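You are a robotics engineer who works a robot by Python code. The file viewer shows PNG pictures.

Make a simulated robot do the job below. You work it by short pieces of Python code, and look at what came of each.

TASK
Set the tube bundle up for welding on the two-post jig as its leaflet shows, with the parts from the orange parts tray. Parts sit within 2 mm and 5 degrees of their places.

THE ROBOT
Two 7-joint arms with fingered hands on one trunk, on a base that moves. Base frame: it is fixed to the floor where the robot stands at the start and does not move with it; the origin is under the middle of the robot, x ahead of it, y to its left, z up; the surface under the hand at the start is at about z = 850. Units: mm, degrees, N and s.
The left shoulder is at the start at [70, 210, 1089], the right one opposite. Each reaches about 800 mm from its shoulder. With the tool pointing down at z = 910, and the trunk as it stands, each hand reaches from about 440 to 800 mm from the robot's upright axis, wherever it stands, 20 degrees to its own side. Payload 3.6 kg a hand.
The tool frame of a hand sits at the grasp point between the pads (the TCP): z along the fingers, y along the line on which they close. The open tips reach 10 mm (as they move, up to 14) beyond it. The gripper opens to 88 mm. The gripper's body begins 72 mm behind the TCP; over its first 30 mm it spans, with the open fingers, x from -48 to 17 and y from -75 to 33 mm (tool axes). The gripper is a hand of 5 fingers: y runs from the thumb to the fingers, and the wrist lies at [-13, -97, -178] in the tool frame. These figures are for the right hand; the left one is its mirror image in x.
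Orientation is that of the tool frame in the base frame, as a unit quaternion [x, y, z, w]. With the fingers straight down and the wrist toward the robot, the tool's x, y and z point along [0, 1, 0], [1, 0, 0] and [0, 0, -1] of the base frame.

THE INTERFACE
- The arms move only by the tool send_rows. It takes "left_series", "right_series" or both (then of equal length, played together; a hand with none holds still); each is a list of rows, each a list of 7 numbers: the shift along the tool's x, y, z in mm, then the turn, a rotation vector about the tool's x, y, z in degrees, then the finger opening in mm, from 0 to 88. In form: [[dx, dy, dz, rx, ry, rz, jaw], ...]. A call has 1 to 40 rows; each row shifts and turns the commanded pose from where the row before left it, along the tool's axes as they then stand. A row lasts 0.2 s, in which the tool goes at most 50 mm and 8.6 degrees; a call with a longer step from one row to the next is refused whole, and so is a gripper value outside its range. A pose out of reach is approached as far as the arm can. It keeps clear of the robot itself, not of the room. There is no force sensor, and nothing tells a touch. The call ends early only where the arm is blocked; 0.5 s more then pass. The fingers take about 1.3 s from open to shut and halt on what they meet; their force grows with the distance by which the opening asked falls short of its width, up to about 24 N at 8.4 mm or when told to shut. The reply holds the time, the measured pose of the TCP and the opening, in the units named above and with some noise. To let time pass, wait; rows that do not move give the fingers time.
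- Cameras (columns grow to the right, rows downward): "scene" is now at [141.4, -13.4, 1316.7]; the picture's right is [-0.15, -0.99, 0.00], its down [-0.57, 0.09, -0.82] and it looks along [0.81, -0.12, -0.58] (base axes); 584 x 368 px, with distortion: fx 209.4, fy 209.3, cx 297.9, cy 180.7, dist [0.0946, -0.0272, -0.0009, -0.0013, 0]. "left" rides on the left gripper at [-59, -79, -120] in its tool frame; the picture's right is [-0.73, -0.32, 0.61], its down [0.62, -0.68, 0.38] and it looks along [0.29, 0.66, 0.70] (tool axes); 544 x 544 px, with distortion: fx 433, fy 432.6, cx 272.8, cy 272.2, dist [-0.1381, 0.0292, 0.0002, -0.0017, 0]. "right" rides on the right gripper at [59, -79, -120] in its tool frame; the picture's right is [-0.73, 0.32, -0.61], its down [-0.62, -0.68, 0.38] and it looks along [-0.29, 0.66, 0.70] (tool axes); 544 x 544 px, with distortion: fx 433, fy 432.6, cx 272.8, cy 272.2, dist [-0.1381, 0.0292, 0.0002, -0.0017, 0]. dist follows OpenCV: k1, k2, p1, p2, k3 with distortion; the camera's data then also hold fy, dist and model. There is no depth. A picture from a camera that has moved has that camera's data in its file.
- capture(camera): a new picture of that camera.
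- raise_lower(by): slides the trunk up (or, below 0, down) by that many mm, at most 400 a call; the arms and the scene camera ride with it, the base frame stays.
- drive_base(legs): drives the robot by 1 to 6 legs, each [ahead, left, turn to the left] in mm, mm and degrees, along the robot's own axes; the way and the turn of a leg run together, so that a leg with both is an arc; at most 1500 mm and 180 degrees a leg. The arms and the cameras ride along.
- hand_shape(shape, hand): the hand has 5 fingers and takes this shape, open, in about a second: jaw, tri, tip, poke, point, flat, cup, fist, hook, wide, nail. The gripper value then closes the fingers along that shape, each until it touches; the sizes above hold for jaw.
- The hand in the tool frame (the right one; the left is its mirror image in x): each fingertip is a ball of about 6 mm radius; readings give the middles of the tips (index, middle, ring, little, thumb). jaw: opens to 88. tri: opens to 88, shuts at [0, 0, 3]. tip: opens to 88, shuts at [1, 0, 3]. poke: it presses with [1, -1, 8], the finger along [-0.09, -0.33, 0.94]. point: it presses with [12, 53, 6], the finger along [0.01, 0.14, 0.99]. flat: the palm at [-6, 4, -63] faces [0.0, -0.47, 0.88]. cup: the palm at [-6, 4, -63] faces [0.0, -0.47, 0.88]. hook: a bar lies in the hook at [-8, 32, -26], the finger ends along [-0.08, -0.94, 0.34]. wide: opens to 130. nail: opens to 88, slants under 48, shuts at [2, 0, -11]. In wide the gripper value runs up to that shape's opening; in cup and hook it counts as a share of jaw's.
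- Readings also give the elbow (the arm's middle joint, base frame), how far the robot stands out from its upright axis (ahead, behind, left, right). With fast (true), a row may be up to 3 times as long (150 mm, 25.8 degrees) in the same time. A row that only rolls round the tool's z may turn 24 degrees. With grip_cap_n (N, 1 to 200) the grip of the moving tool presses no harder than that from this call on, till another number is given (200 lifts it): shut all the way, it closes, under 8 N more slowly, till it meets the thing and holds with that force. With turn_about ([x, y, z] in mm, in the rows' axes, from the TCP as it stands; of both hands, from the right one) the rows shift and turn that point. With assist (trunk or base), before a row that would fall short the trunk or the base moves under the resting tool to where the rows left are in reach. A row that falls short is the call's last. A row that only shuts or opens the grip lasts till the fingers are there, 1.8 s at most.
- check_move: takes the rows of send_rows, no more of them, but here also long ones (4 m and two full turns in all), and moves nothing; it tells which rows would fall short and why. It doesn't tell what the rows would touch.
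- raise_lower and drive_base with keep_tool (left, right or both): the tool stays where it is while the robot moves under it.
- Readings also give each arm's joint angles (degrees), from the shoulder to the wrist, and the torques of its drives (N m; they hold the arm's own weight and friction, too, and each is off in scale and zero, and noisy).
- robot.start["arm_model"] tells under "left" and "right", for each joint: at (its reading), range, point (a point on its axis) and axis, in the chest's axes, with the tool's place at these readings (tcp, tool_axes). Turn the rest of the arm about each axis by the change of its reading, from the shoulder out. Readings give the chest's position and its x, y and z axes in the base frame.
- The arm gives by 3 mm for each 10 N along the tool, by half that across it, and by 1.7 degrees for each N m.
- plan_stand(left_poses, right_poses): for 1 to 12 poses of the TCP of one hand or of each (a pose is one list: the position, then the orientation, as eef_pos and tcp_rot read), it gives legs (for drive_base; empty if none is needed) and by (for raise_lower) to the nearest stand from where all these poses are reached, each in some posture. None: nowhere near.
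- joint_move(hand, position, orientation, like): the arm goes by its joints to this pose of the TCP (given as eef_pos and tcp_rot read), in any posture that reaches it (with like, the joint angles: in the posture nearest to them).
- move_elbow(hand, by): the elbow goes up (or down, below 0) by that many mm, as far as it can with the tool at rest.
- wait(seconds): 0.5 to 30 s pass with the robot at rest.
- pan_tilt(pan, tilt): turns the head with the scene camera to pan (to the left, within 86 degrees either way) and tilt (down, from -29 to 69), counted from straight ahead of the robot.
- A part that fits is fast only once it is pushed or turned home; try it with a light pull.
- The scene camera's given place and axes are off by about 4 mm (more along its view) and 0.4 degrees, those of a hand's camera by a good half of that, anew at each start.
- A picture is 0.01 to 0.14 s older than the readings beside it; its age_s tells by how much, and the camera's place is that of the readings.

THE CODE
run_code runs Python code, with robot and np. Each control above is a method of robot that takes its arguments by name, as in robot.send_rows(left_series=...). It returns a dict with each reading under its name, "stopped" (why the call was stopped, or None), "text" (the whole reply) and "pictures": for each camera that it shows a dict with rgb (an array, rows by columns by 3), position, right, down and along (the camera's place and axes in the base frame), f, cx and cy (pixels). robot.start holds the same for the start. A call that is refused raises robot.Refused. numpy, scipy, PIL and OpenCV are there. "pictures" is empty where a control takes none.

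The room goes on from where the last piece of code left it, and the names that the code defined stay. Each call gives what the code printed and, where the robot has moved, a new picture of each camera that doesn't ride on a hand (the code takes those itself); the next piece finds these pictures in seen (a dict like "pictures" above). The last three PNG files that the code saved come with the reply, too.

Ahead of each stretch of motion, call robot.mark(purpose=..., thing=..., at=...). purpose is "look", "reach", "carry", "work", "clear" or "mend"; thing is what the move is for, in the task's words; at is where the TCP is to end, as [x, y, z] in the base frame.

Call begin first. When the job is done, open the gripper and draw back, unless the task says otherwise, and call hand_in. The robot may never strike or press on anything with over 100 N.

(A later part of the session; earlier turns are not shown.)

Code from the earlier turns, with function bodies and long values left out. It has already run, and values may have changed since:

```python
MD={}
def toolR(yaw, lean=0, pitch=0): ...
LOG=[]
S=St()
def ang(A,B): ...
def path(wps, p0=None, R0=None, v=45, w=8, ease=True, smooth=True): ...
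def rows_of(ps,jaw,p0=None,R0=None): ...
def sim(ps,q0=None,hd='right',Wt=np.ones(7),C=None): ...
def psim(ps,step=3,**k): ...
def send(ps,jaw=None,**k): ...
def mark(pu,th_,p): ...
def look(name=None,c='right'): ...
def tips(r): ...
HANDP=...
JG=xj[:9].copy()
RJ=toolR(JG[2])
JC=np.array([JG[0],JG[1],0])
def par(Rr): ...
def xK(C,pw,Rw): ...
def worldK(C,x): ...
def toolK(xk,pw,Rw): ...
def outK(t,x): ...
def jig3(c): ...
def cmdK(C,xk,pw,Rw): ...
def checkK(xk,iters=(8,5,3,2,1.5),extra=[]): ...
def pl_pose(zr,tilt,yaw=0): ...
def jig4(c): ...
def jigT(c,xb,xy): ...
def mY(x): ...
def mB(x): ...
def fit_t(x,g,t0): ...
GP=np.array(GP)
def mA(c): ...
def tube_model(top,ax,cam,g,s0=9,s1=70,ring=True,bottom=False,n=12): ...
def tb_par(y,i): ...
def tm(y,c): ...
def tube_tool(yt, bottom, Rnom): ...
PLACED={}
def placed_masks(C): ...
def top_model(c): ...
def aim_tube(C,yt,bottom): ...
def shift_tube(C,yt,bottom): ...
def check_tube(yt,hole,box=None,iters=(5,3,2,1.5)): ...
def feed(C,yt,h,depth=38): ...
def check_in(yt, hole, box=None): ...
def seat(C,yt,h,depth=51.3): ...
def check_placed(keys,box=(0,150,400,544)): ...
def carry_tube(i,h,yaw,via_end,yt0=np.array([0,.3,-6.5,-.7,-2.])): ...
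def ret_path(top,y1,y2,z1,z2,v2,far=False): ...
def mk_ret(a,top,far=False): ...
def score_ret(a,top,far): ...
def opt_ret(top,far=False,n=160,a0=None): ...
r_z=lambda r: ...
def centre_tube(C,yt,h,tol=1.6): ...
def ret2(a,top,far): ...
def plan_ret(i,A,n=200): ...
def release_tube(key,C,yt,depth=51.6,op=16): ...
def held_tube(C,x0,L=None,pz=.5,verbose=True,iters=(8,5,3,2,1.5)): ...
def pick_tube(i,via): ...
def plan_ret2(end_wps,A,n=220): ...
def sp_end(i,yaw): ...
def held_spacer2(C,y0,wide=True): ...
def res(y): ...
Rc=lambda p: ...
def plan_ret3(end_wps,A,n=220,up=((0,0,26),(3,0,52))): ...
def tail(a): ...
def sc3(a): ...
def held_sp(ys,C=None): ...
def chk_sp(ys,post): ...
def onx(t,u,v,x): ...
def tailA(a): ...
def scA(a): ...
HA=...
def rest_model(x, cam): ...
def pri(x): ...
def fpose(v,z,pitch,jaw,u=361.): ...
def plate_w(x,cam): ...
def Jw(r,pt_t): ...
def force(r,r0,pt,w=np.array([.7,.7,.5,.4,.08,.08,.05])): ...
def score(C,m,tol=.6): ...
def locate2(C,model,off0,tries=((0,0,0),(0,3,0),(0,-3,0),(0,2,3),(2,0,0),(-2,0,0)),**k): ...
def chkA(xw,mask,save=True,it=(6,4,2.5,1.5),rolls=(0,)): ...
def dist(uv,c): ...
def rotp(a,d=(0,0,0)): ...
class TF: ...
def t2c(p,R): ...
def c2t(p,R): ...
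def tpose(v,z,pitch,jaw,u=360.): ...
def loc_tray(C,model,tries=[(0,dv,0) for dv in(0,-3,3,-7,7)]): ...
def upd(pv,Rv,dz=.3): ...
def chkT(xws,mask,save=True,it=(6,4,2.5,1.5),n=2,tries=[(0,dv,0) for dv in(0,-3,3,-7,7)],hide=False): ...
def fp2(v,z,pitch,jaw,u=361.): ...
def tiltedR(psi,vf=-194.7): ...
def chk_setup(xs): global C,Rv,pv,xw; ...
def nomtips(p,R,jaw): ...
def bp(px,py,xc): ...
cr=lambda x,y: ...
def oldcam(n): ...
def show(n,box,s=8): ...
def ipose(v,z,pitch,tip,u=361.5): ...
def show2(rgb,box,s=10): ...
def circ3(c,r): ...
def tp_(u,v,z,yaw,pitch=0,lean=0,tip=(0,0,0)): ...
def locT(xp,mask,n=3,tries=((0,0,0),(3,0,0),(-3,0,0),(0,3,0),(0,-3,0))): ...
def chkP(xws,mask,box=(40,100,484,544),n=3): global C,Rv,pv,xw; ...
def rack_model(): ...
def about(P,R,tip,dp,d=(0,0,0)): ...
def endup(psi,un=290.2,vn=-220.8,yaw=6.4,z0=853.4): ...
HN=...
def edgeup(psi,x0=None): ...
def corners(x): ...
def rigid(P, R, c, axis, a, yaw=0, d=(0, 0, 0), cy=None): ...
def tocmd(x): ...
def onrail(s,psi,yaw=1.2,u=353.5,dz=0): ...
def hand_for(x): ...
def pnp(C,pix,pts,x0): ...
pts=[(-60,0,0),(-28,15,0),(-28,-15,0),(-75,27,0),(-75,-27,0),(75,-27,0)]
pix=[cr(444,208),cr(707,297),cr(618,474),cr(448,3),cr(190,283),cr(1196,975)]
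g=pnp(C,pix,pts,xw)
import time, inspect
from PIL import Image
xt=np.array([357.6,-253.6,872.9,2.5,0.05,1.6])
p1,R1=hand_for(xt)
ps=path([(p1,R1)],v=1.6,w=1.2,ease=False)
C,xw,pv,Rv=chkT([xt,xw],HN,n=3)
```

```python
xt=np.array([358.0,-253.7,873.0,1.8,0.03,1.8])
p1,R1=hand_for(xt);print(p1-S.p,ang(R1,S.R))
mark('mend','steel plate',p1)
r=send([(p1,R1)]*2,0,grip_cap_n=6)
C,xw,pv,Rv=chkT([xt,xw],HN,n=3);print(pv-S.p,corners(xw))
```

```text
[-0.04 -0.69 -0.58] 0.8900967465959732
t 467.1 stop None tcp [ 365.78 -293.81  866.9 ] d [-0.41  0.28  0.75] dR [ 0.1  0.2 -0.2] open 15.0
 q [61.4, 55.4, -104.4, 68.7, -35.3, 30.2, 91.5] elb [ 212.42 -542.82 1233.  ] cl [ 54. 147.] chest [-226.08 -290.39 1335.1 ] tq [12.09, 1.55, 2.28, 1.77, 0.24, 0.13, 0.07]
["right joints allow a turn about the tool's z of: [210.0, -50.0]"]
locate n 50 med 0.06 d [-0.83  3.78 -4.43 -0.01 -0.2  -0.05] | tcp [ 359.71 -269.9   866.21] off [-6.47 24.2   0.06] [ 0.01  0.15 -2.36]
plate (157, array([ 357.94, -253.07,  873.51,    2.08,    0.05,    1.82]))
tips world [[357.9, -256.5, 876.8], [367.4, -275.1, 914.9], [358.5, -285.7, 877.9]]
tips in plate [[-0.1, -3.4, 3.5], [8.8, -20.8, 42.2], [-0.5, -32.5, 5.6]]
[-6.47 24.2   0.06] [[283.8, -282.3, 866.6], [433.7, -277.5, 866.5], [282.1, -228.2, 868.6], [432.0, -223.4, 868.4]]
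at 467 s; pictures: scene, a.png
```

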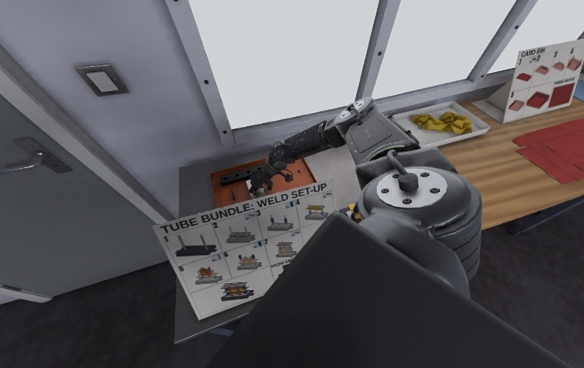

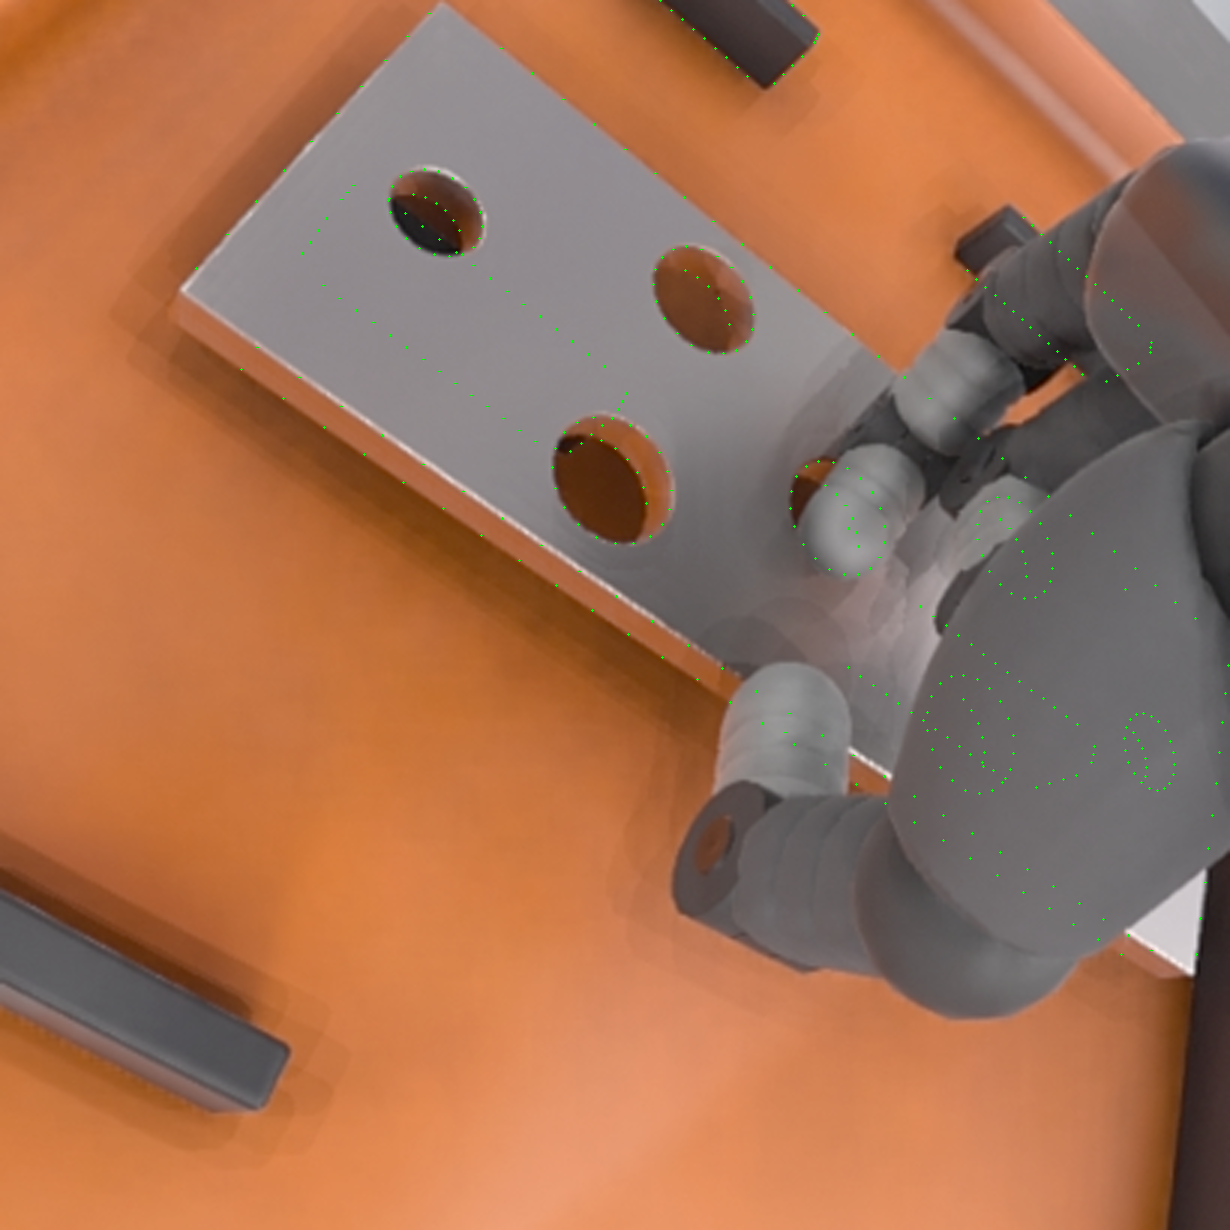

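```python
p1=S.p+np.array([0,-0.6,-0.2])
mark('clear','steel plate',p1)
r=send([(p1,S.R)]*3,[20,20,20],grip_cap_n=6)
C,xw,pv,Rv=chkT([xw],HN,n=3);print(pv-S.p,corners(xw))
```

```text
t 468.2 stop None tcp [ 365.24 -294.14  865.7 ] d [-0.95  0.56 -0.25] dR [ 0.1  0.2 -0.2] open 18.9
 q [61.2, 55.5, -104.3, 68.6, -35.2, 30.3, 91.3] elb [ 212.42 -542.82 1233.  ] cl [ 54. 147.] chest [-226.01 -290.32 1335.1 ] tq [11.62, 2.74, 2.62, 0.91, 0.16, 0.16, 0.03]
["right joints allow a turn about the tool's z of: [210.0, -50.0]"]
locate n 49 med 0.08 d [ 0.26 -0.39  0.2   0.07 -0.13 -0.09] | tcp [ 359.44 -270.97  865.51] off [-6.74 23.73 -0.44] [ 0.01  0.21 -2.33]
plate (153, array([ 357.9 , -252.94,  873.61,   -1.78,   -0.03,    1.75]))
tips world [[358.2, -257.0, 875.6], [367.2, -276.2, 914.2], [357.8, -287.6, 877.1]]
tips in plate [[0.1, -4.1, 1.8], [8.6, -24.8, 39.9], [-1.1, -34.7, 2.4]]
[-6.74 23.73 -0.44] [[283.8, -282.4, 868.4], [433.7, -277.9, 868.5], [282.1, -228.4, 866.7], [432.0, -223.8, 866.8]]
at 468 s; pictures: scene, a.png
```

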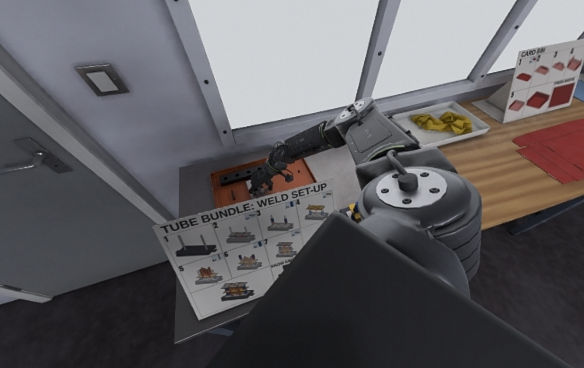

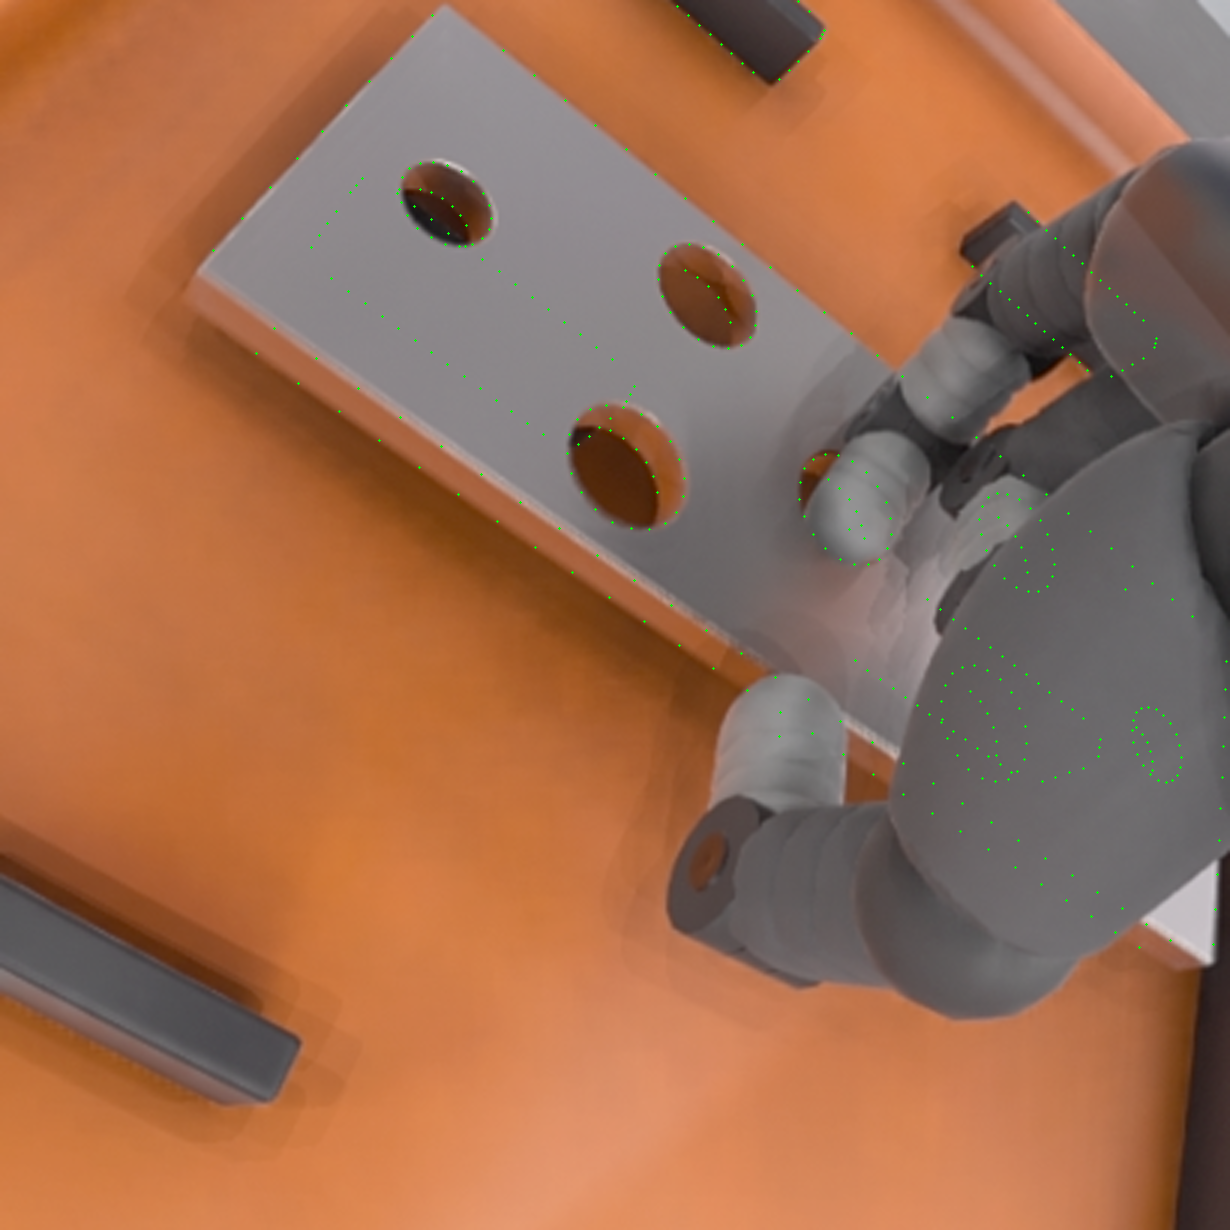

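```python
for i in range(3):
    C,xw,pv,Rv=chkT([xw],HN,n=1,save=(i==2))
    time.sleep(.3)
```

```text
locate n 50 med 0.08 d [ 0.06 -0.23  0.28  0.14 -0.14 -0.11] | tcp [ 359.3  -270.95  865.3 ] off [-6.88 23.75 -0.64] [ 0.02  0.22 -2.23]
plate (155, array([ 358.01, -252.31,  873.91,   -8.56,    0.  ,    1.77]))
tips world [[358.0, -257.0, 875.4], [367.1, -276.2, 914.0], [357.7, -287.6, 876.9]]
tips in plate [[-0.2, -4.8, 0.7], [8.4, -29.8, 36.1], [-1.4, -35.3, -2.3]]
locate n 50 med 0.08 d [ 0.9  -2.26  2.26  0.14 -0.14 -0.11] | tcp [ 359.31 -270.98  865.33] off [-6.88 23.71 -0.62] [ 0.02  0.22 -2.23]
plate (158, array([ 358.01, -252.34,  873.92,   -8.56,    0.  ,    1.78]))
tips world [[358.0, -257.0, 875.4], [367.1, -276.2, 914.0], [357.7, -287.6, 876.9]]
tips in plate [[-0.2, -4.9, 0.8], [8.4, -29.9, 36.1], [-1.4, -35.3, -2.3]]
locate n 50 med 0.07 d [-0.37  1.72 -1.64  0.12 -0.23 -0.17] | tcp [ 359.44 -270.79  865.38] off [-6.74 23.91 -0.57] [-0.06  0.23 -2.16]
plate (159, array([ 358.13, -252.14,  873.95,   -8.64,    0.01,    1.84]))
tips world [[358.1, -256.8, 875.4], [367.3, -275.9, 914.1], [357.9, -287.4, 877.0]]
tips in plate [[-0.2, -4.8, 0.8], [8.4, -29.8, 36.1], [-1.4, -35.3, -2.3]]
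at 469 s; pictures: a.png
```

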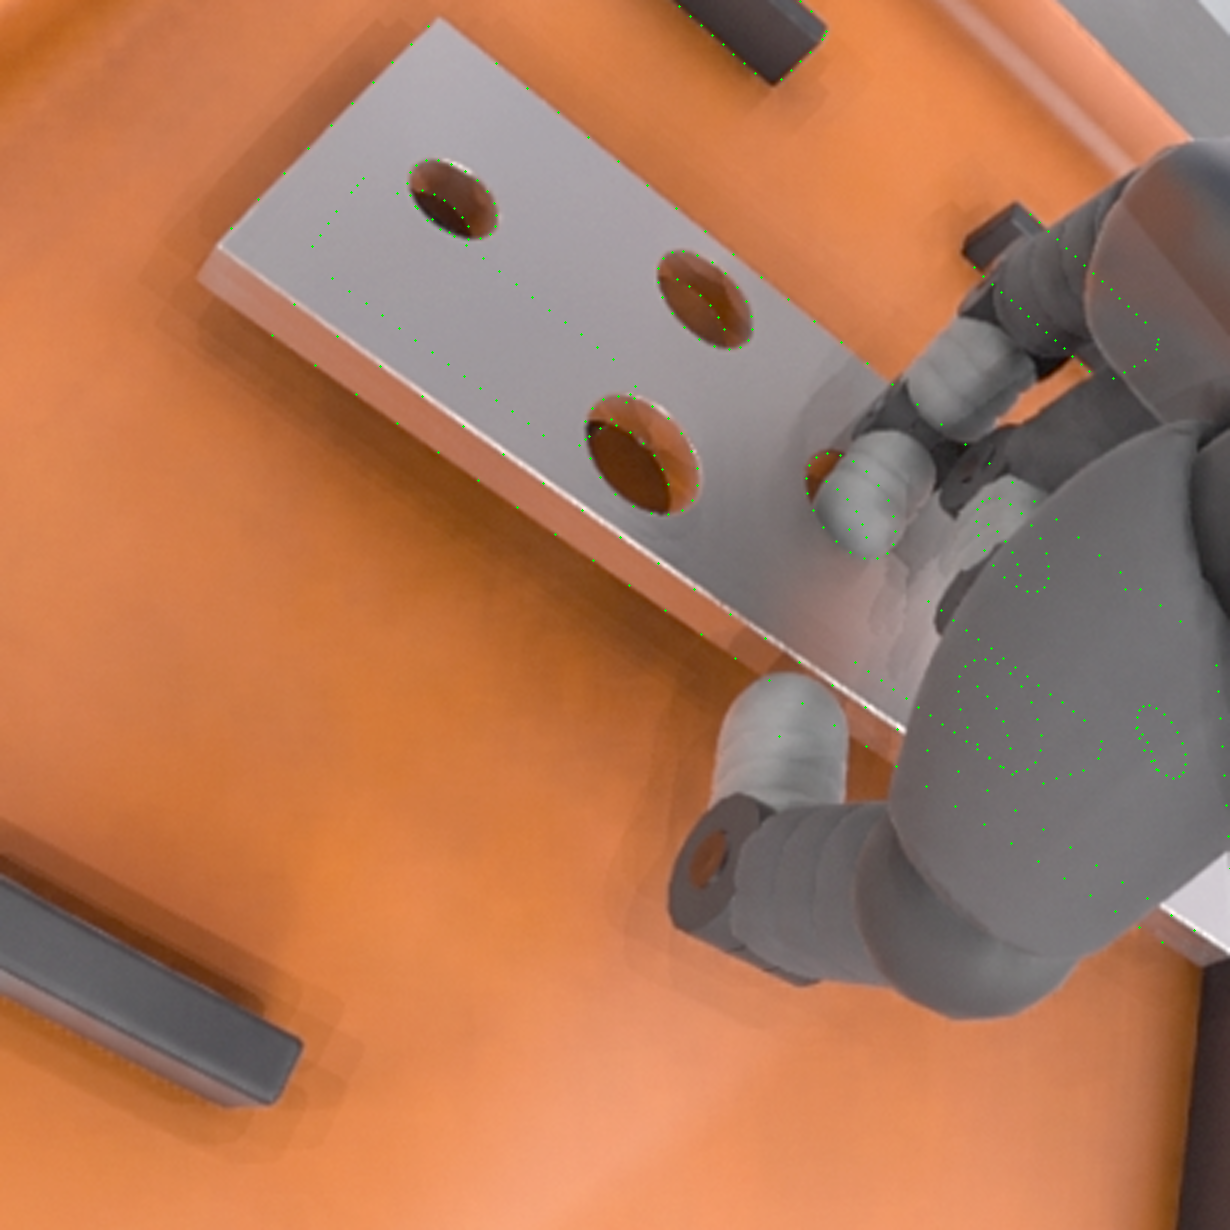

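```python
def ypl(R):
    from scipy.optimize import least_squares as ls
    return ls(lambda x:(toolR(*x)-R).ravel(),[0,0,0]).x.round(1)
for i in range(20,42):
    p,R,r=LOG[i];print(i,p.round(1),ypl(R),r['t'],r['right_opening'],tips(r),r['right_joint angles'])
print(HA,HN,HANDP)
```

```text
20 [ 368.3 -218.6  852. ] [93.3  0.  -0. ] 46.1 54.5 [[-0.3, 32.7, -7.4], [-6.8, -3.0, -39.4], [-0.2, -33.8, -7.9]] [60.2, 43.7, -100.8, 60.3, 133.5, -31.9, -78.0]
21 [ 368.3 -219.3  850. ] [93.3  0.  -0. ] 46.7 54.3 [[-0.3, 32.7, -7.4], [-6.8, -3.0, -39.4], [-0.2, -33.8, -7.9]] [60.0, 43.6, -100.6, 60.0, 133.6, -31.9, -78.2]
22 [ 368.3 -219.3  848.5] [93.3  0.  -0. ] 47.6 49.8 [[0.2, 29.6, -10.6], [-7.0, -3.2, -42.6], [-0.6, -30.4, -9.7]] [59.6, 43.3, -100.3, 59.5, 133.8, -32.1, -78.7]
23 [ 368.3 -217.8  861.5] [93.3  0.  -0. ] 49.5 26.2 [[1.8, 16.2, -10.9], [-7.0, -3.0, -40.3], [0.8, -20.5, -12.8]] [61.5, 44.9, -101.5, 62.8, 132.0, -31.5, -75.7]
24 [ 303.2 -375.2  914.4] [-176.6    0.    -0. ] 52.8 65.6 [[-0.7, 38.9, -0.1], [-7.0, -3.0, -40.3], [0.4, -39.5, -0.7]] [76.2, 53.5, -117.0, 72.6, 121.0, -78.9, -143.6]
25 [ 300.9 -380.2  887.2] [-176.6    0.    -0. ] 55.4 59.7 [[6.7, 35.3, 3.9], [-8.0, 35.1, 3.5], [-0.2, -35.6, 3.0]] [71.9, 51.6, -116.3, 68.5, 121.0, -77.0, -146.2]
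26 [ 301.1 -379.4  869.8] [-176.6    0.    -0. ] 56.7 58.9 [[7.7, 35.1, 4.3], [-7.6, 33.0, 2.8], [-0.2, -35.6, 3.0]] [69.2, 49.5, -115.4, 64.5, 121.7, -76.7, -148.2]
27 [ 304.6 -379.   869.8] [-176.6    0.    -0. ] 57.7 61.2 [[7.9, 36.5, 3.5], [-6.6, 37.5, 3.2], [-0.2, -35.6, 3.0]] [69.0, 48.9, -115.1, 63.2, 121.8, -77.2, -148.7]
28 [ 304.6 -379.   869.8] [-176.6    0.    -0. ] 59.4 49.5 [[7.1, 33.0, 4.1], [-7.2, 33.4, 2.7], [1.8, -28.0, 3.2]] [68.9, 48.9, -115.2, 63.5, 121.6, -76.8, -148.5]
29 [ 307.6 -379.   894.8] [-176.6    0.    -0. ] 60.8 49.5 [[7.1, 33.0, 4.1], [-7.2, 33.4, 2.7], [1.8, -28.0, 3.2]] [73.2, 51.3, -116.9, 67.8, 121.7, -77.9, -146.6]
30 [ 270. -630. 1025.] [60.  0.  0.] 66.2 49.5 [[7.1, 33.0, 4.1], [-7.2, 33.4, 2.7], [1.8, -28.0, 3.2]] [80.3, 121.6, -111.2, 100.5, 132.2, -42.8, -77.7]
31 [ 194. -636. 1018.] [0. 0. 0.] 68.8 49.5 [[7.1, 33.0, 4.1], [-7.2, 33.4, 2.7], [1.8, -28.0, 3.2]] [33.6, 127.0, -105.6, 131.0, 146.7, 25.8, -38.0]
32 [ 161.9 -638.   989.3] [ 1.6 -3.7  0.7] 70.1 49.5 [[7.1, 33.0, 4.1], [-7.2, 33.4, 2.7], [1.8, -28.0, 3.2]] [32.9, 122.2, -112.8, 131.8, 142.3, 34.9, -39.5]
33 [ 161.3 -637.5  972.3] [ 1.7 -3.8  0.6] 71.7 49.5 [[6.9, 33.8, 3.8], [-7.2, 33.4, 2.7], [1.8, -28.0, 3.2]] [34.3, 119.0, -115.3, 130.2, 141.5, 37.3, -39.2]
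34 [ 161.3 -637.5  875.6] [ 1.7 -3.8  0.6] 73.8 49.4 [[6.9, 33.8, 3.8], [-7.2, 33.4, 2.7], [1.8, -28.0, 3.2]] [36.6, 98.1, -125.6, 115.1, 137.8, 47.8, -28.7]
35 [ 161.3 -637.5  873.6] [ 1.7 -3.8  0.6] 74.2 49.3 [[6.9, 33.8, 3.8], [-7.2, 33.4, 2.7], [1.8, -28.0, 3.2]] [36.5, 97.9, -125.7, 115.0, 137.7, 48.2, -28.4]
36 [ 161.3 -637.5  873.6] [ 1.7 -3.8  0.6] 75.9 72.2 [[7.3, 41.8, 5.6], [-7.0, 38.9, 3.0], [0.1, -39.7, 2.7]] [36.5, 97.7, -125.7, 114.8, 137.7, 48.1, -28.3]
37 [ 175. -637. 1003.] [ 8. -0. -0.] 78.2 41.2 [[7.6, 26.9, 4.6], [-7.0, 27.1, 3.2], [0.1, -27.4, 1.7]] [34.7, 126.2, -111.0, 129.1, 128.3, 24.6, -29.2]
38 [ 422.3 -441.5  919. ] [50. -0.  0.] 80.6 39.8 [[6.2, 25.8, 4.5], [-6.8, 26.1, 3.0], [0.1, -27.3, 3.6]] [3.9, 67.1, -22.4, 80.7, 87.9, -35.7, -30.2]
39 [ 422.8 -442.9  889.1] [50. -0.  0.] 82.0 33.5 [[7.3, 23.0, 4.0], [-7.0, 22.9, 3.4], [-0.5, -22.2, 2.7]] [5.4, 62.4, -23.2, 75.2, 88.3, -35.2, -35.6]
40 [ 422.8 -442.9  889.1] [50. -0.  0.] 83.5 11.4 [[8.1, 9.8, 4.4], [-6.5, 10.3, 2.1], [-0.1, -15.7, 2.9]] [5.5, 62.4, -23.2, 75.1, 88.2, -35.2, -35.6]
41 [ 417.8 -450.9  939.1] [50. -0.  0.] 84.8 11.2 [[8.1, 9.8, 4.4], [-7.0, 8.6, 2.8], [0.2, -14.7, 3.9]] [-0.4, 71.5, -19.8, 84.6, 90.2, -34.7, -28.6]
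[(355, 905), (400, 870), (440, 835), (530, 790), (560, 760), (590, 680), (640, 615), (600, 605), (565, 580), (515, 540), (540, 480), (610, 425), (780, 350), (1088, 420), (1088, 1088), (1020, 1020), (850, 810), (690, 895), (620, 925), (510, 985), (410, 992), (358, 970)] [(430, 860), (462, 790), (470, 730), (510, 712), (555, 730), (560, 790), (590, 795), (600, 700), (596, 665), (560, 655), (532, 625), (560, 555), (610, 495), (660, 435), (770, 358), (1088, 415), (1088, 1088), (1015, 1088), (880, 870), (852, 805), (720, 915), (660, 952), (590, 935), (520, 935), (440, 895)] [(395, 820), (440, 785), (560, 775), (585, 700), (640, 620), (600, 615), (515, 530), (560, 470), (640, 400), (780, 350), (1088, 420), (1088, 1088), (1020, 1020), (850, 820), (690, 895), (620, 925), (510, 935), (400, 880)]
at 469 s; pictures: none, as the robot has not moved
```

```python
print(GP,JG,JC,PLACED,TF.pt,TF.pc,TF.phi, len(LOG))
for i in range(len(LOG)-12,len(LOG)):
    p,R,r=LOG[i];print(i,p.round(1),ypl(R),r['t'],r['right_opening'],tips(r),r['right_joint angles'])
```

```text
[ 7.45  5.5   7.35  5.4   5.8  74.9  27.  ] [ 161.47 -637.15    0.46  864.31   89.94   44.74    4.93  982.62    3.32] [ 161.47 -637.15    0.  ] {'NL': array([ 145.69, -608.97,  916.85]), 'NR': array([ 146.16, -664.96,  916.85]), 'C': array([ 160.92, -636.84,  916.85]), 'FL': array([ 175.69, -608.72,  916.85]), 'FR': array([ 176.16, -664.71,  916.85])} [ 363.03 -232.27  863.5 ] [ 367.93 -255.37  864.  ] 2.23 231
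219 [ 368.  -252.2  847. ] [98.6 -0.  -8. ] 452.9 16.7 [[3.2, 14.5, -9.9], [-7.8, -3.1, -48.9], [2.2, -14.2, -13.5]] [67.8, 42.3, -124.6, 53.4, 1.8, 38.9, 62.0]
220 [ 368.  -252.2  847. ] [98.6 -0.  -8. ] 453.7 15.4 [[4.5, 12.8, -10.6], [-7.8, -3.1, -48.9], [2.8, -13.2, -13.1]] [67.8, 42.3, -124.6, 53.4, 1.8, 38.9, 62.0]
221 [ 368.  -252.4  854.2] [98.6 -0.  -3. ] 455.4 13.0 [[4.5, 12.8, -10.6], [-7.8, -3.1, -48.9], [3.2, -13.6, -11.7]] [72.4, 41.7, -129.9, 57.5, -1.4, 34.6, 67.7]
222 [ 368.  -252.   860.4] [98.6  0.   4. ] 456.7 12.6 [[3.8, 12.9, -9.2], [-7.8, -3.1, -48.9], [2.9, -13.9, -11.7]] [75.8, 41.1, -131.2, 61.4, -16.3, 30.1, 82.8]
223 [ 365.5 -249.4  868.3] [95.7 -0.5 14.5] 458.5 12.2 [[3.8, 12.9, -9.2], [-7.8, -3.1, -48.9], [3.3, -14.0, -12.2]] [83.6, 36.8, -139.9, 67.3, -33.7, 25.5, 108.7]
224 [ 365.9 -276.7  868.3] [91.9 -0.5 14.5] 460.8 10.9 [[4.8, 13.6, -9.3], [-7.8, -3.1, -48.9], [3.9, -13.0, -11.4]] [79.2, 44.9, -129.1, 70.7, -52.1, 27.2, 120.7]
225 [ 366.1 -292.5  865. ] [90.9  0.3 -4.6] 463.5 13.6 [[1.2, 15.3, -9.2], [-7.8, -3.1, -48.9], [5.8, -12.1, -13.3]] [58.6, 55.3, -100.7, 66.9, -32.0, 32.5, 86.8]
226 [ 366.4 -297.7  865.2] [90.9  0.2 -5.9] 464.5 13.4 [[1.2, 15.3, -9.2], [-7.8, -3.1, -48.9], [3.9, -12.7, -12.1]] [57.0, 56.1, -99.0, 66.6, -30.6, 33.1, 84.4]
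227 [ 366.4 -297.1  866. ] [90.9  0.2 -5.9] 465.4 14.8 [[2.2, 13.7, -10.1], [-7.8, -3.1, -48.9], [1.7, -14.3, -11.9]] [56.9, 56.1, -99.0, 66.7, -30.6, 33.0, 84.4]
228 [ 366.2 -293.4  866.7] [90.9 -0.  -3.1] 466.5 15.0 [[2.2, 13.7, -10.1], [-7.8, -3.1, -48.9], [0.8, -15.4, -12.3]] [60.1, 55.5, -102.7, 67.9, -34.0, 31.4, 89.2]
229 [ 366.2 -294.1  866.1] [90.7 -0.1 -2.2] 467.1 15.0 [[2.2, 13.7, -10.1], [-7.8, -3.1, -48.9], [0.8, -15.4, -12.3]] [61.4, 55.4, -104.4, 68.7, -35.3, 30.2, 91.5]
230 [ 366.2 -294.7  865.9] [90.7 -0.1 -2.2] 468.2 18.9 [[1.7, 14.3, -9.5], [-7.8, -3.1, -48.9], [1.2, -16.2, -12.2]] [61.2, 55.5, -104.3, 68.6, -35.2, 30.3, 91.3]
at 469 s; pictures: none, as the robot has not moved
```

```python
p0=S.p.copy()
ps=[(p0+[0,0,dz],S.R) for dz in (1.0,2.2,3.6,5.5,9,15,20)]
mark('clear','steel plate',ps[-1][0])
r=send(ps,20,grip_cap_n=6)
time.sleep(.6)
C,xw,pv,Rv=chkT([np.array([358,-252.9,873.4,0,0,1.8]),xw],HN,n=2);print(pv-S.p,corners(xw))
```

```text
t 471.0 stop None tcp [ 364.9  -294.38  885.3 ] d [-1.29  0.32 -0.65] dR [-0.   0.1 -0.2] open 20.0
 q [65.0, 57.7, -106.6, 72.9, -37.6, 29.8, 95.2] elb [ 211.06 -549.53 1249.7 ] cl [ 64. 137.] chest [-225.74 -290.15 1335.1 ] tq [12.4, 2.88, 3.33, 0.8, 0.3, 0.18, -0.03]
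["right joints allow a turn about the tool's z of: [210.0, -60.0]"]
locate n 54 med 0.07 d [-1.    0.12  0.4   0.17  0.04  0.14] | tcp [ 358.98 -271.2   884.67] off [-7.2  23.49 -1.28] [ 0.28  0.25 -2.36]
plate (187, array([ 357.83, -253.86,  873.49,    0.22,    0.17,    1.75]))
tips world [[356.4, -255.3, 896.2], [366.2, -276.0, 924.4], [357.5, -289.1, 896.2]]
tips in plate [[-1.6, -1.3, 22.7], [7.5, -22.2, 51.0], [-1.5, -35.1, 22.8]]
[-7.2  23.49 -1.28] [[283.7, -283.2, 867.6], [433.6, -278.6, 867.2], [282.0, -229.1, 867.8], [432.0, -224.5, 867.4]]
at 471 s; pictures: scene, a.png
```

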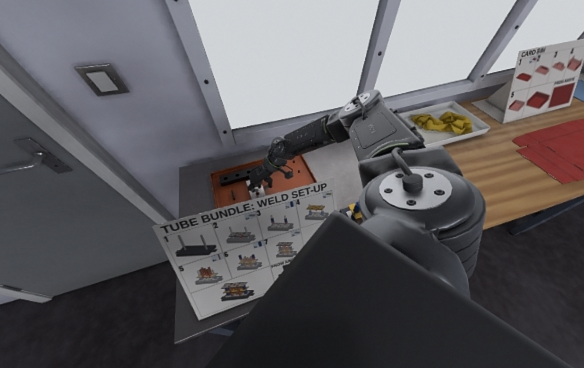

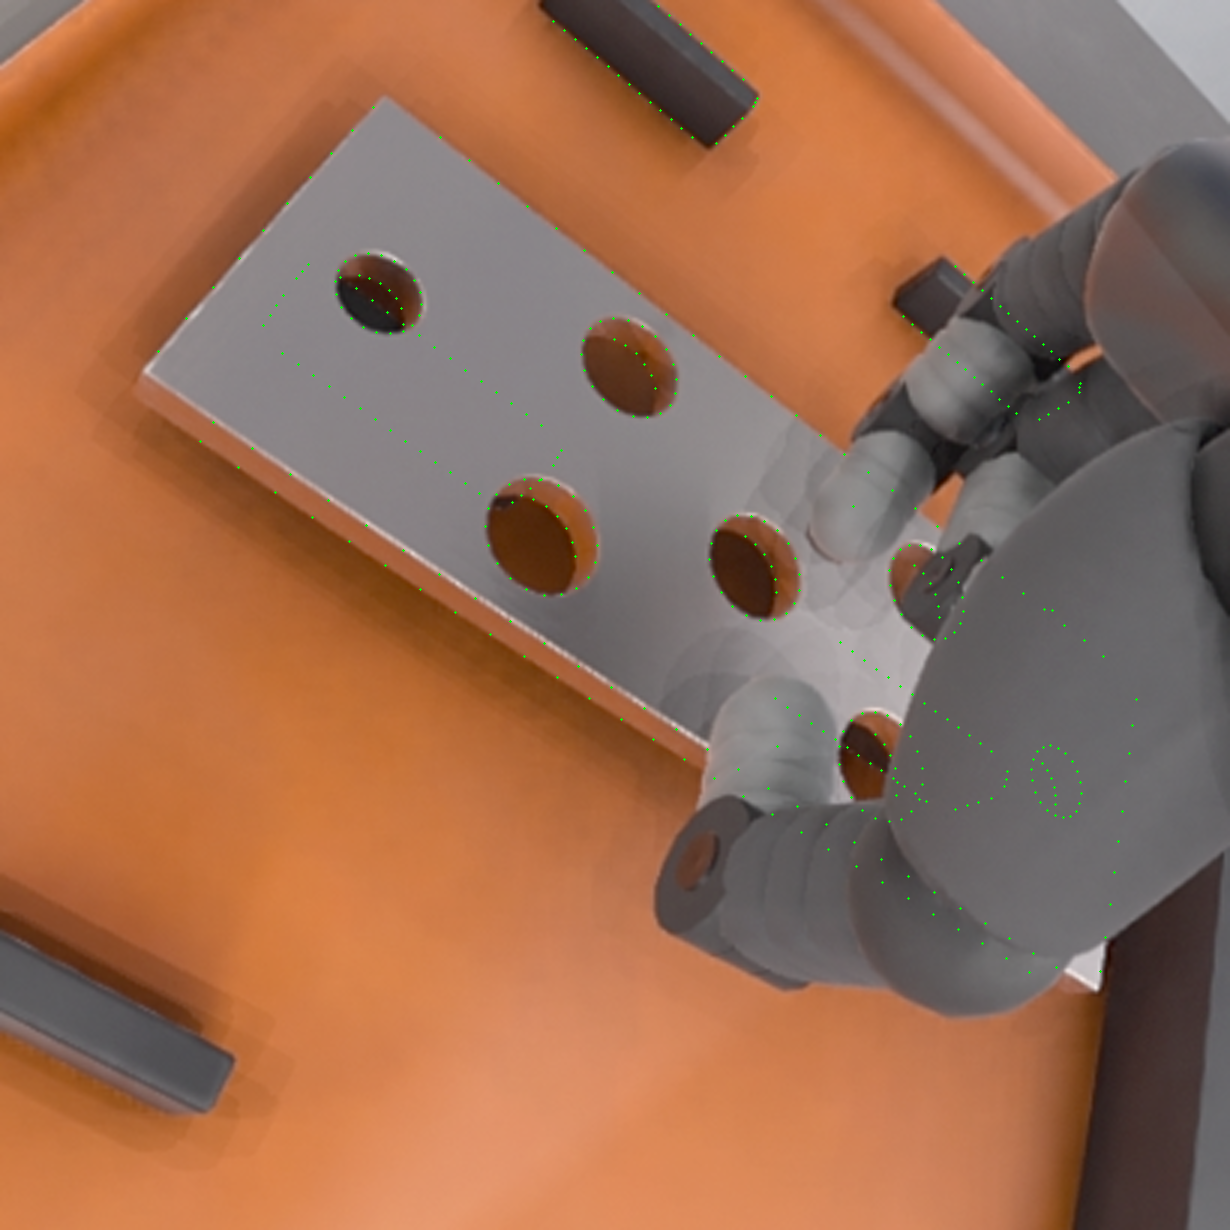

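```python
XA=xw.copy()
TF.pc=S.p.copy();TF.pt=pv.copy()+np.array([0,0,0.7]);TF.phi=2.3
pg,Rg=tp_(XA[0],XA[1],XA[2]-2.0,90+XA[5]);print(pg,ypl(Rg))
ps=path([(pg+[0,0,26],Rg),(pg,Rg)])
q=psim(ps)
p1=path([(pg+[0,0,30],None)],pg,Rg,v=15,ease=False)
for via in ([(np.array([345,-400,985.]),toolR(80)),(np.array([300,-575,1030.]),toolR(45)),(np.array([200,-636,1018.]),toolR(2))],):
    ps2=p1+path(via+[(np.array([162,-638,992.]),RJ),(np.array([162,-638,963.]),RJ)],*p1[-1],v=35,w=6)
    psim(ps2,q0=q,step=2)
print(MD['right']['rng'])
```

```text
[ 364.34 -277.41  872.07] [94.1  0.  -0. ]
0 [ 364. -277.  898.] [  70.   55. -111.   73.  -42.   32.  100.] err 0.0 cl [ 77. 134.] elb [ 223. -536. 1258.]
1 [ 364. -277.  872.] [  65.   52. -108.   68.  -39.   32.   96.] err 0.1 cl [ 62. 147.] elb [ 221. -526. 1239.]
min clearance [ 62. 134.] max err 0.1
0 [ 364. -277.  882.] [  67.   53. -109.   70.  -40.   32.   97.] err 0.0 cl [ 68. 142.] elb [ 222. -530. 1247.]
2 [ 364. -277.  902.] [  71.   56. -111.   74.  -42.   32.  101.] err 0.0 cl [ 79. 132.] elb [ 223. -538. 1261.]
4 [ 359. -317.  935.] [  77.   65. -115.   84.  -46.   30.  108.] err 0.0 cl [ 90. 106.] elb [ 209. -582. 1289.]
6 [ 350. -374.  973.] [  85.   78. -119.   94.  -54.   31.  116.] err 0.0 cl [99. 76.] elb [ 172. -638. 1314.]
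8 [ 338. -437.  998.] [  89.   92. -119.  102.  -63.   32.  126.] err 0.0 cl [104.  51.] elb [ 118. -686. 1321.]
10 [ 325. -502. 1017.] [  90.  105. -116.  106.  -68.   34.  133.] err 0.0 cl [122.  53.] elb [  59. -718. 1323.]
12 [ 308. -560. 1029.] [  87.  115. -113.  108.  -72.   34.  139.] err 0.0 cl [144.  76.] elb [   6. -734. 1329.]
14 [ 288. -590. 1030.] [  82.  121. -111.  113.  -79.   28.  153.] err 0.0 cl [148.  81.] elb [ -27. -739. 1343.]
16 [ 265. -611. 1028.] [  97.  132. -117.  118.  -99.   36.  171.] err 0.0 cl [149.  82.] elb [ -83. -738. 1300.]
18 [ 237. -627. 1024.] [ 115.  147. -119.  120. -109.   52.  172.] err 12.3 cl [158.  93.] elb [-139. -707. 1220.]
20 [ 202. -636. 1018.] [  92.  147. -120.  121.  -94.   27.  172.] err 41.5 cl [190. 126.] elb [-163. -721. 1312.]
22 [ 162. -638.  973.] [  87.  147. -131.  120.  -96.   13.  172.] err 40.8 cl [194. 131.] elb [-167. -721. 1327.]
23 [ 162. -638.  963.] [  90.  147. -133.  118.  -98.   14.  172.] err 40.6 cl [191. 127.] elb [-167. -720. 1315.]
min clearance [68. 47.] max err 41.5
[[ -66.  170.]
 [ -23.  147.]
 [-147.  147.]
 [   2.  144.]
 [-164.  164.]
 [ -81.   81.]
 [-172.  172.]]
at 471 s; pictures: none, as the robot has not moved
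```

```python
RJ2=toolR(180.46)
for via in ([(np.array([345,-400,985.]),toolR(115)),(np.array([290,-575,1030.]),toolR(155)),(np.array([200,-636,1018.]),toolR(178))],):
    ps2=p1+path(via+[(np.array([162,-638,992.]),RJ2),(np.array([162,-638,963.]),RJ2)],*p1[-1],v=35,w=6)
    psim(ps2,q0=q,step=2)
    allp=ps+ps2
    print(len(allp));print(robot.check_move(right_series=rows_of(allp,40))['text'])
```

```text
0 [ 364. -277.  882.] [  67.   53. -109.   70.  -40.   32.   97.] err 0.0 cl [ 68. 142.] elb [ 222. -530. 1247.]
2 [ 364. -277.  902.] [  71.   56. -111.   74.  -42.   32.  101.] err 0.0 cl [ 79. 132.] elb [ 223. -538. 1261.]
4 [ 360. -316.  933.] [  74.   63. -110.   78.  -43.   40.   95.] err 0.1 cl [ 94. 121.] elb [ 213. -570. 1280.]
6 [ 351. -371.  971.] [  78.   71. -110.   82.  -45.   52.   87.] err 0.0 cl [114. 116.] elb [ 194. -607. 1299.]
8 [ 339. -427.  995.] [  80.   77. -109.   82.  -46.   64.   76.] err 0.0 cl [134. 125.] elb [ 176. -633. 1310.]
10 [ 327. -481. 1013.] [  82.   82. -108.   81.  -49.   76.   65.] err 0.0 cl [153. 121.] elb [ 160. -651. 1316.]
12 [ 311. -533. 1025.] [ 115.   85. -144.   82.  -51.   81.   52.] err 9.4 cl [167. 101.] elb [ 147. -664. 1333.]
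14 [ 290. -575. 1030.] [ 113.   86. -145.   81.  -56.   81.   42.] err 43.3 cl [159. 102.] elb [ 128. -678. 1322.]
16 [ 251. -614. 1027.] [ -7. 104. -37.  89. -51.  81.  24.] err 0.1 cl [179.  89.] elb [ 128. -672. 1392.]
18 [ 200. -636. 1018.] [ -5. 112. -49. 101. -53.  71.  14.] err 0.0 cl [148.  92.] elb [ 121. -667. 1426.]
20 [ 162. -638.  973.] [ -8. 108. -54. 104. -58.  62.  15.] err 0.0 cl [111.  91.] elb [ 124. -672. 1406.]
21 [ 162. -638.  963.] [ -8. 106. -53. 103. -59.  62.  16.] err 0.0 cl [109.  92.] elb [ 125. -674. 1396.]
min clearance [68. 89.] max err 43.3
24
right hand would fall short: row 15, 16, 17, 18, 19, 20, 21 (row 15: joint 3, 6 at its end (1 is at the shoulder); short by 10.0 mm and 2.0 degrees; another posture of the arm reaches the last pose; with assist the robot looks for a place from which the rows are in reach)
right fingertips at the last pose, as now bent (base frame): [[803.0, -467.0, 972.0], [812.0, -448.0, 1002.0], [805.0, -435.0, 1009.0], [799.0, -427.0, 1014.0], [828.0, -445.0, 974.0]]
at 471 s; pictures: scene
```

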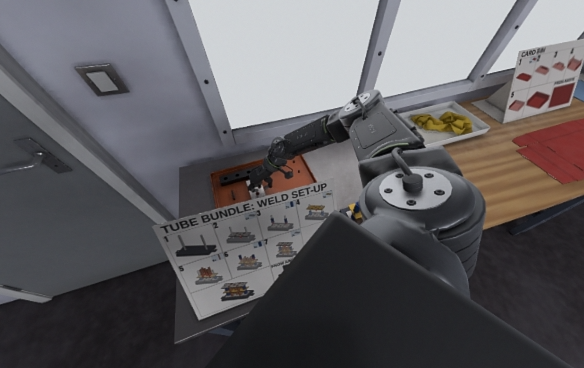

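```python
def trial(via,show=False,end=RJ2):
    ps2=p1+path(via+[(np.array([162,-638,995.]),end),(np.array([162,-638,963.]),end)],*p1[-1],v=35,w=6)
    o=sim(ps2,q0=q);Q=np.array([x[0] for x in o]);rg=MD['right']['rng']
    print(len(ps2),'min',Q.min(0).round(),'max',Q.max(0).round(),'end',Q[-1].round(),'err',round(max(x[1] for x in o),1),'cl',np.min([x[2] for x in o],0).round(),'maxstep',np.abs(np.diff(Q,axis=0)).max(0).round())
    if show: psim(ps2,q0=q,step=2)
    print('   ',robot.check_move(right_series=rows_of(ps+ps2,40))['text'].split('\n')[0][:200])
    return ps2
A=np.array
_=trial([(A([345,-400,985.]),toolR(100)),(A([290,-575,1030.]),toolR(115)),(A([215,-630,1020.]),toolR(150))],True)
_=trial([(A([345,-400,985.]),toolR(95)),(A([290,-575,1030.]),toolR(100)),(A([200,-635,1020.]),toolR(140))])
_=trial([(A([335,-400,985.]),toolR(105)),(A([275,-560,1030.]),toolR(125)),(A([205,-628,1020.]),toolR(160))])
_=trial([(A([335,-400,975.]),toolR(105)),(A([275,-560,1010.]),toolR(125)),(A([205,-628,1012.]),toolR(160))])
```

```text
26 min [  43.   53. -112.   70.  -72.   32.   22.] max [ 84. 108. -86. 106. -40.  81. 101.] end [ 43. 102. -92. 103. -72.  74.  22.] err 0.1 cl [68. 82.] maxstep [15.  6. 10.  4.  4.  5.  7.]
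0 [ 364. -277.  882.] [  67.   53. -109.   70.  -40.   32.   97.] err 0.0 cl [ 68. 142.] elb [ 222. -530. 1247.]
2 [ 364. -277.  902.] [  71.   56. -111.   74.  -42.   32.  101.] err 0.0 cl [ 79. 132.] elb [ 223. -538. 1261.]
4 [ 360. -317.  935.] [  75.   64. -112.   81.  -44.   36.  100.] err 0.0 cl [ 94. 115.] elb [ 211. -576. 1284.]
6 [ 350. -374.  973.] [  80.   75. -112.   87.  -47.   43.   97.] err 0.0 cl [110.  98.] elb [ 183. -623. 1305.]
8 [ 337. -437.  998.] [  82.   84. -111.   89.  -47.   53.   90.] err 0.1 cl [130.  95.] elb [ 151. -660. 1317.]
10 [ 320. -502. 1016.] [  83.   92. -110.   89.  -47.   63.   81.] err 0.1 cl [156. 114.] elb [ 117. -687. 1323.]
12 [ 296. -565. 1029.] [  84.   99. -109.   87.  -49.   73.   71.] err 0.1 cl [186. 105.] elb [  86. -706. 1328.]
14 [ 270. -597. 1029.] [  83.  102. -109.   86.  -52.   81.   60.] err 0.0 cl [194.  88.] elb [  73. -712. 1330.]
16 [ 243. -618. 1025.] [ 58. 103. -92.  89. -50.  81.  46.] err 0.1 cl [195.  82.] elb [  75. -710. 1356.]
18 [ 218. -629. 1021.] [ 48. 105. -86.  93. -53.  81.  37.] err 0.0 cl [184.  84.] elb [  74. -710. 1370.]
20 [ 192. -634. 1015.] [ 47. 107. -87.  99. -59.  80.  31.] err 0.0 cl [162.  90.] elb [  67. -712. 1377.]
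22 [ 168. -637. 1006.] [ 45. 108. -88. 105. -66.  79.  26.] err 0.0 cl [135.  91.] elb [  64. -712. 1382.]
24 [ 162. -638.  973.] [ 43. 104. -91. 104. -71.  76.  22.] err 0.0 cl [111.  91.] elb [  79. -707. 1367.]
25 [ 162. -638.  963.] [ 43. 102. -92. 103. -72.  74.  22.] err 0.0 cl [109.  92.] elb [  84. -706. 1361.]
min clearance [68. 82.] max err 0.1
    every row is in reach
29 min [  51.   53. -113.   70.  -73.   32.   22.] max [ 85. 110. -95. 106. -40.  81. 102.] end [ 51. 102. -99. 103. -73.  76.  22.] err 0.1 cl [68. 80.] maxstep [7. 6. 4. 5. 3. 4. 6.]
    every row is in reach
24 min [  36.   53. -112.   70.  -70.   32.   21.] max [ 84. 108. -79. 106. -40.  81. 101.] end [ 36. 102. -86. 103. -70.  73.  21.] err 0.1 cl [68. 67.] maxstep [16.  6. 12.  4.  4.  6.  7.]
    every row is in reach
24 min [  39.   53. -112.   70.  -71.   32.   22.] max [ 81. 107. -84. 106. -40.  81. 101.] end [ 39. 102. -89. 103. -71.  74.  22.] err 0.1 cl [68. 74.] maxstep [15.  5. 12.  4.  4.  5.  6.]
    every row is in reach
at 471 s; pictures: scene
```

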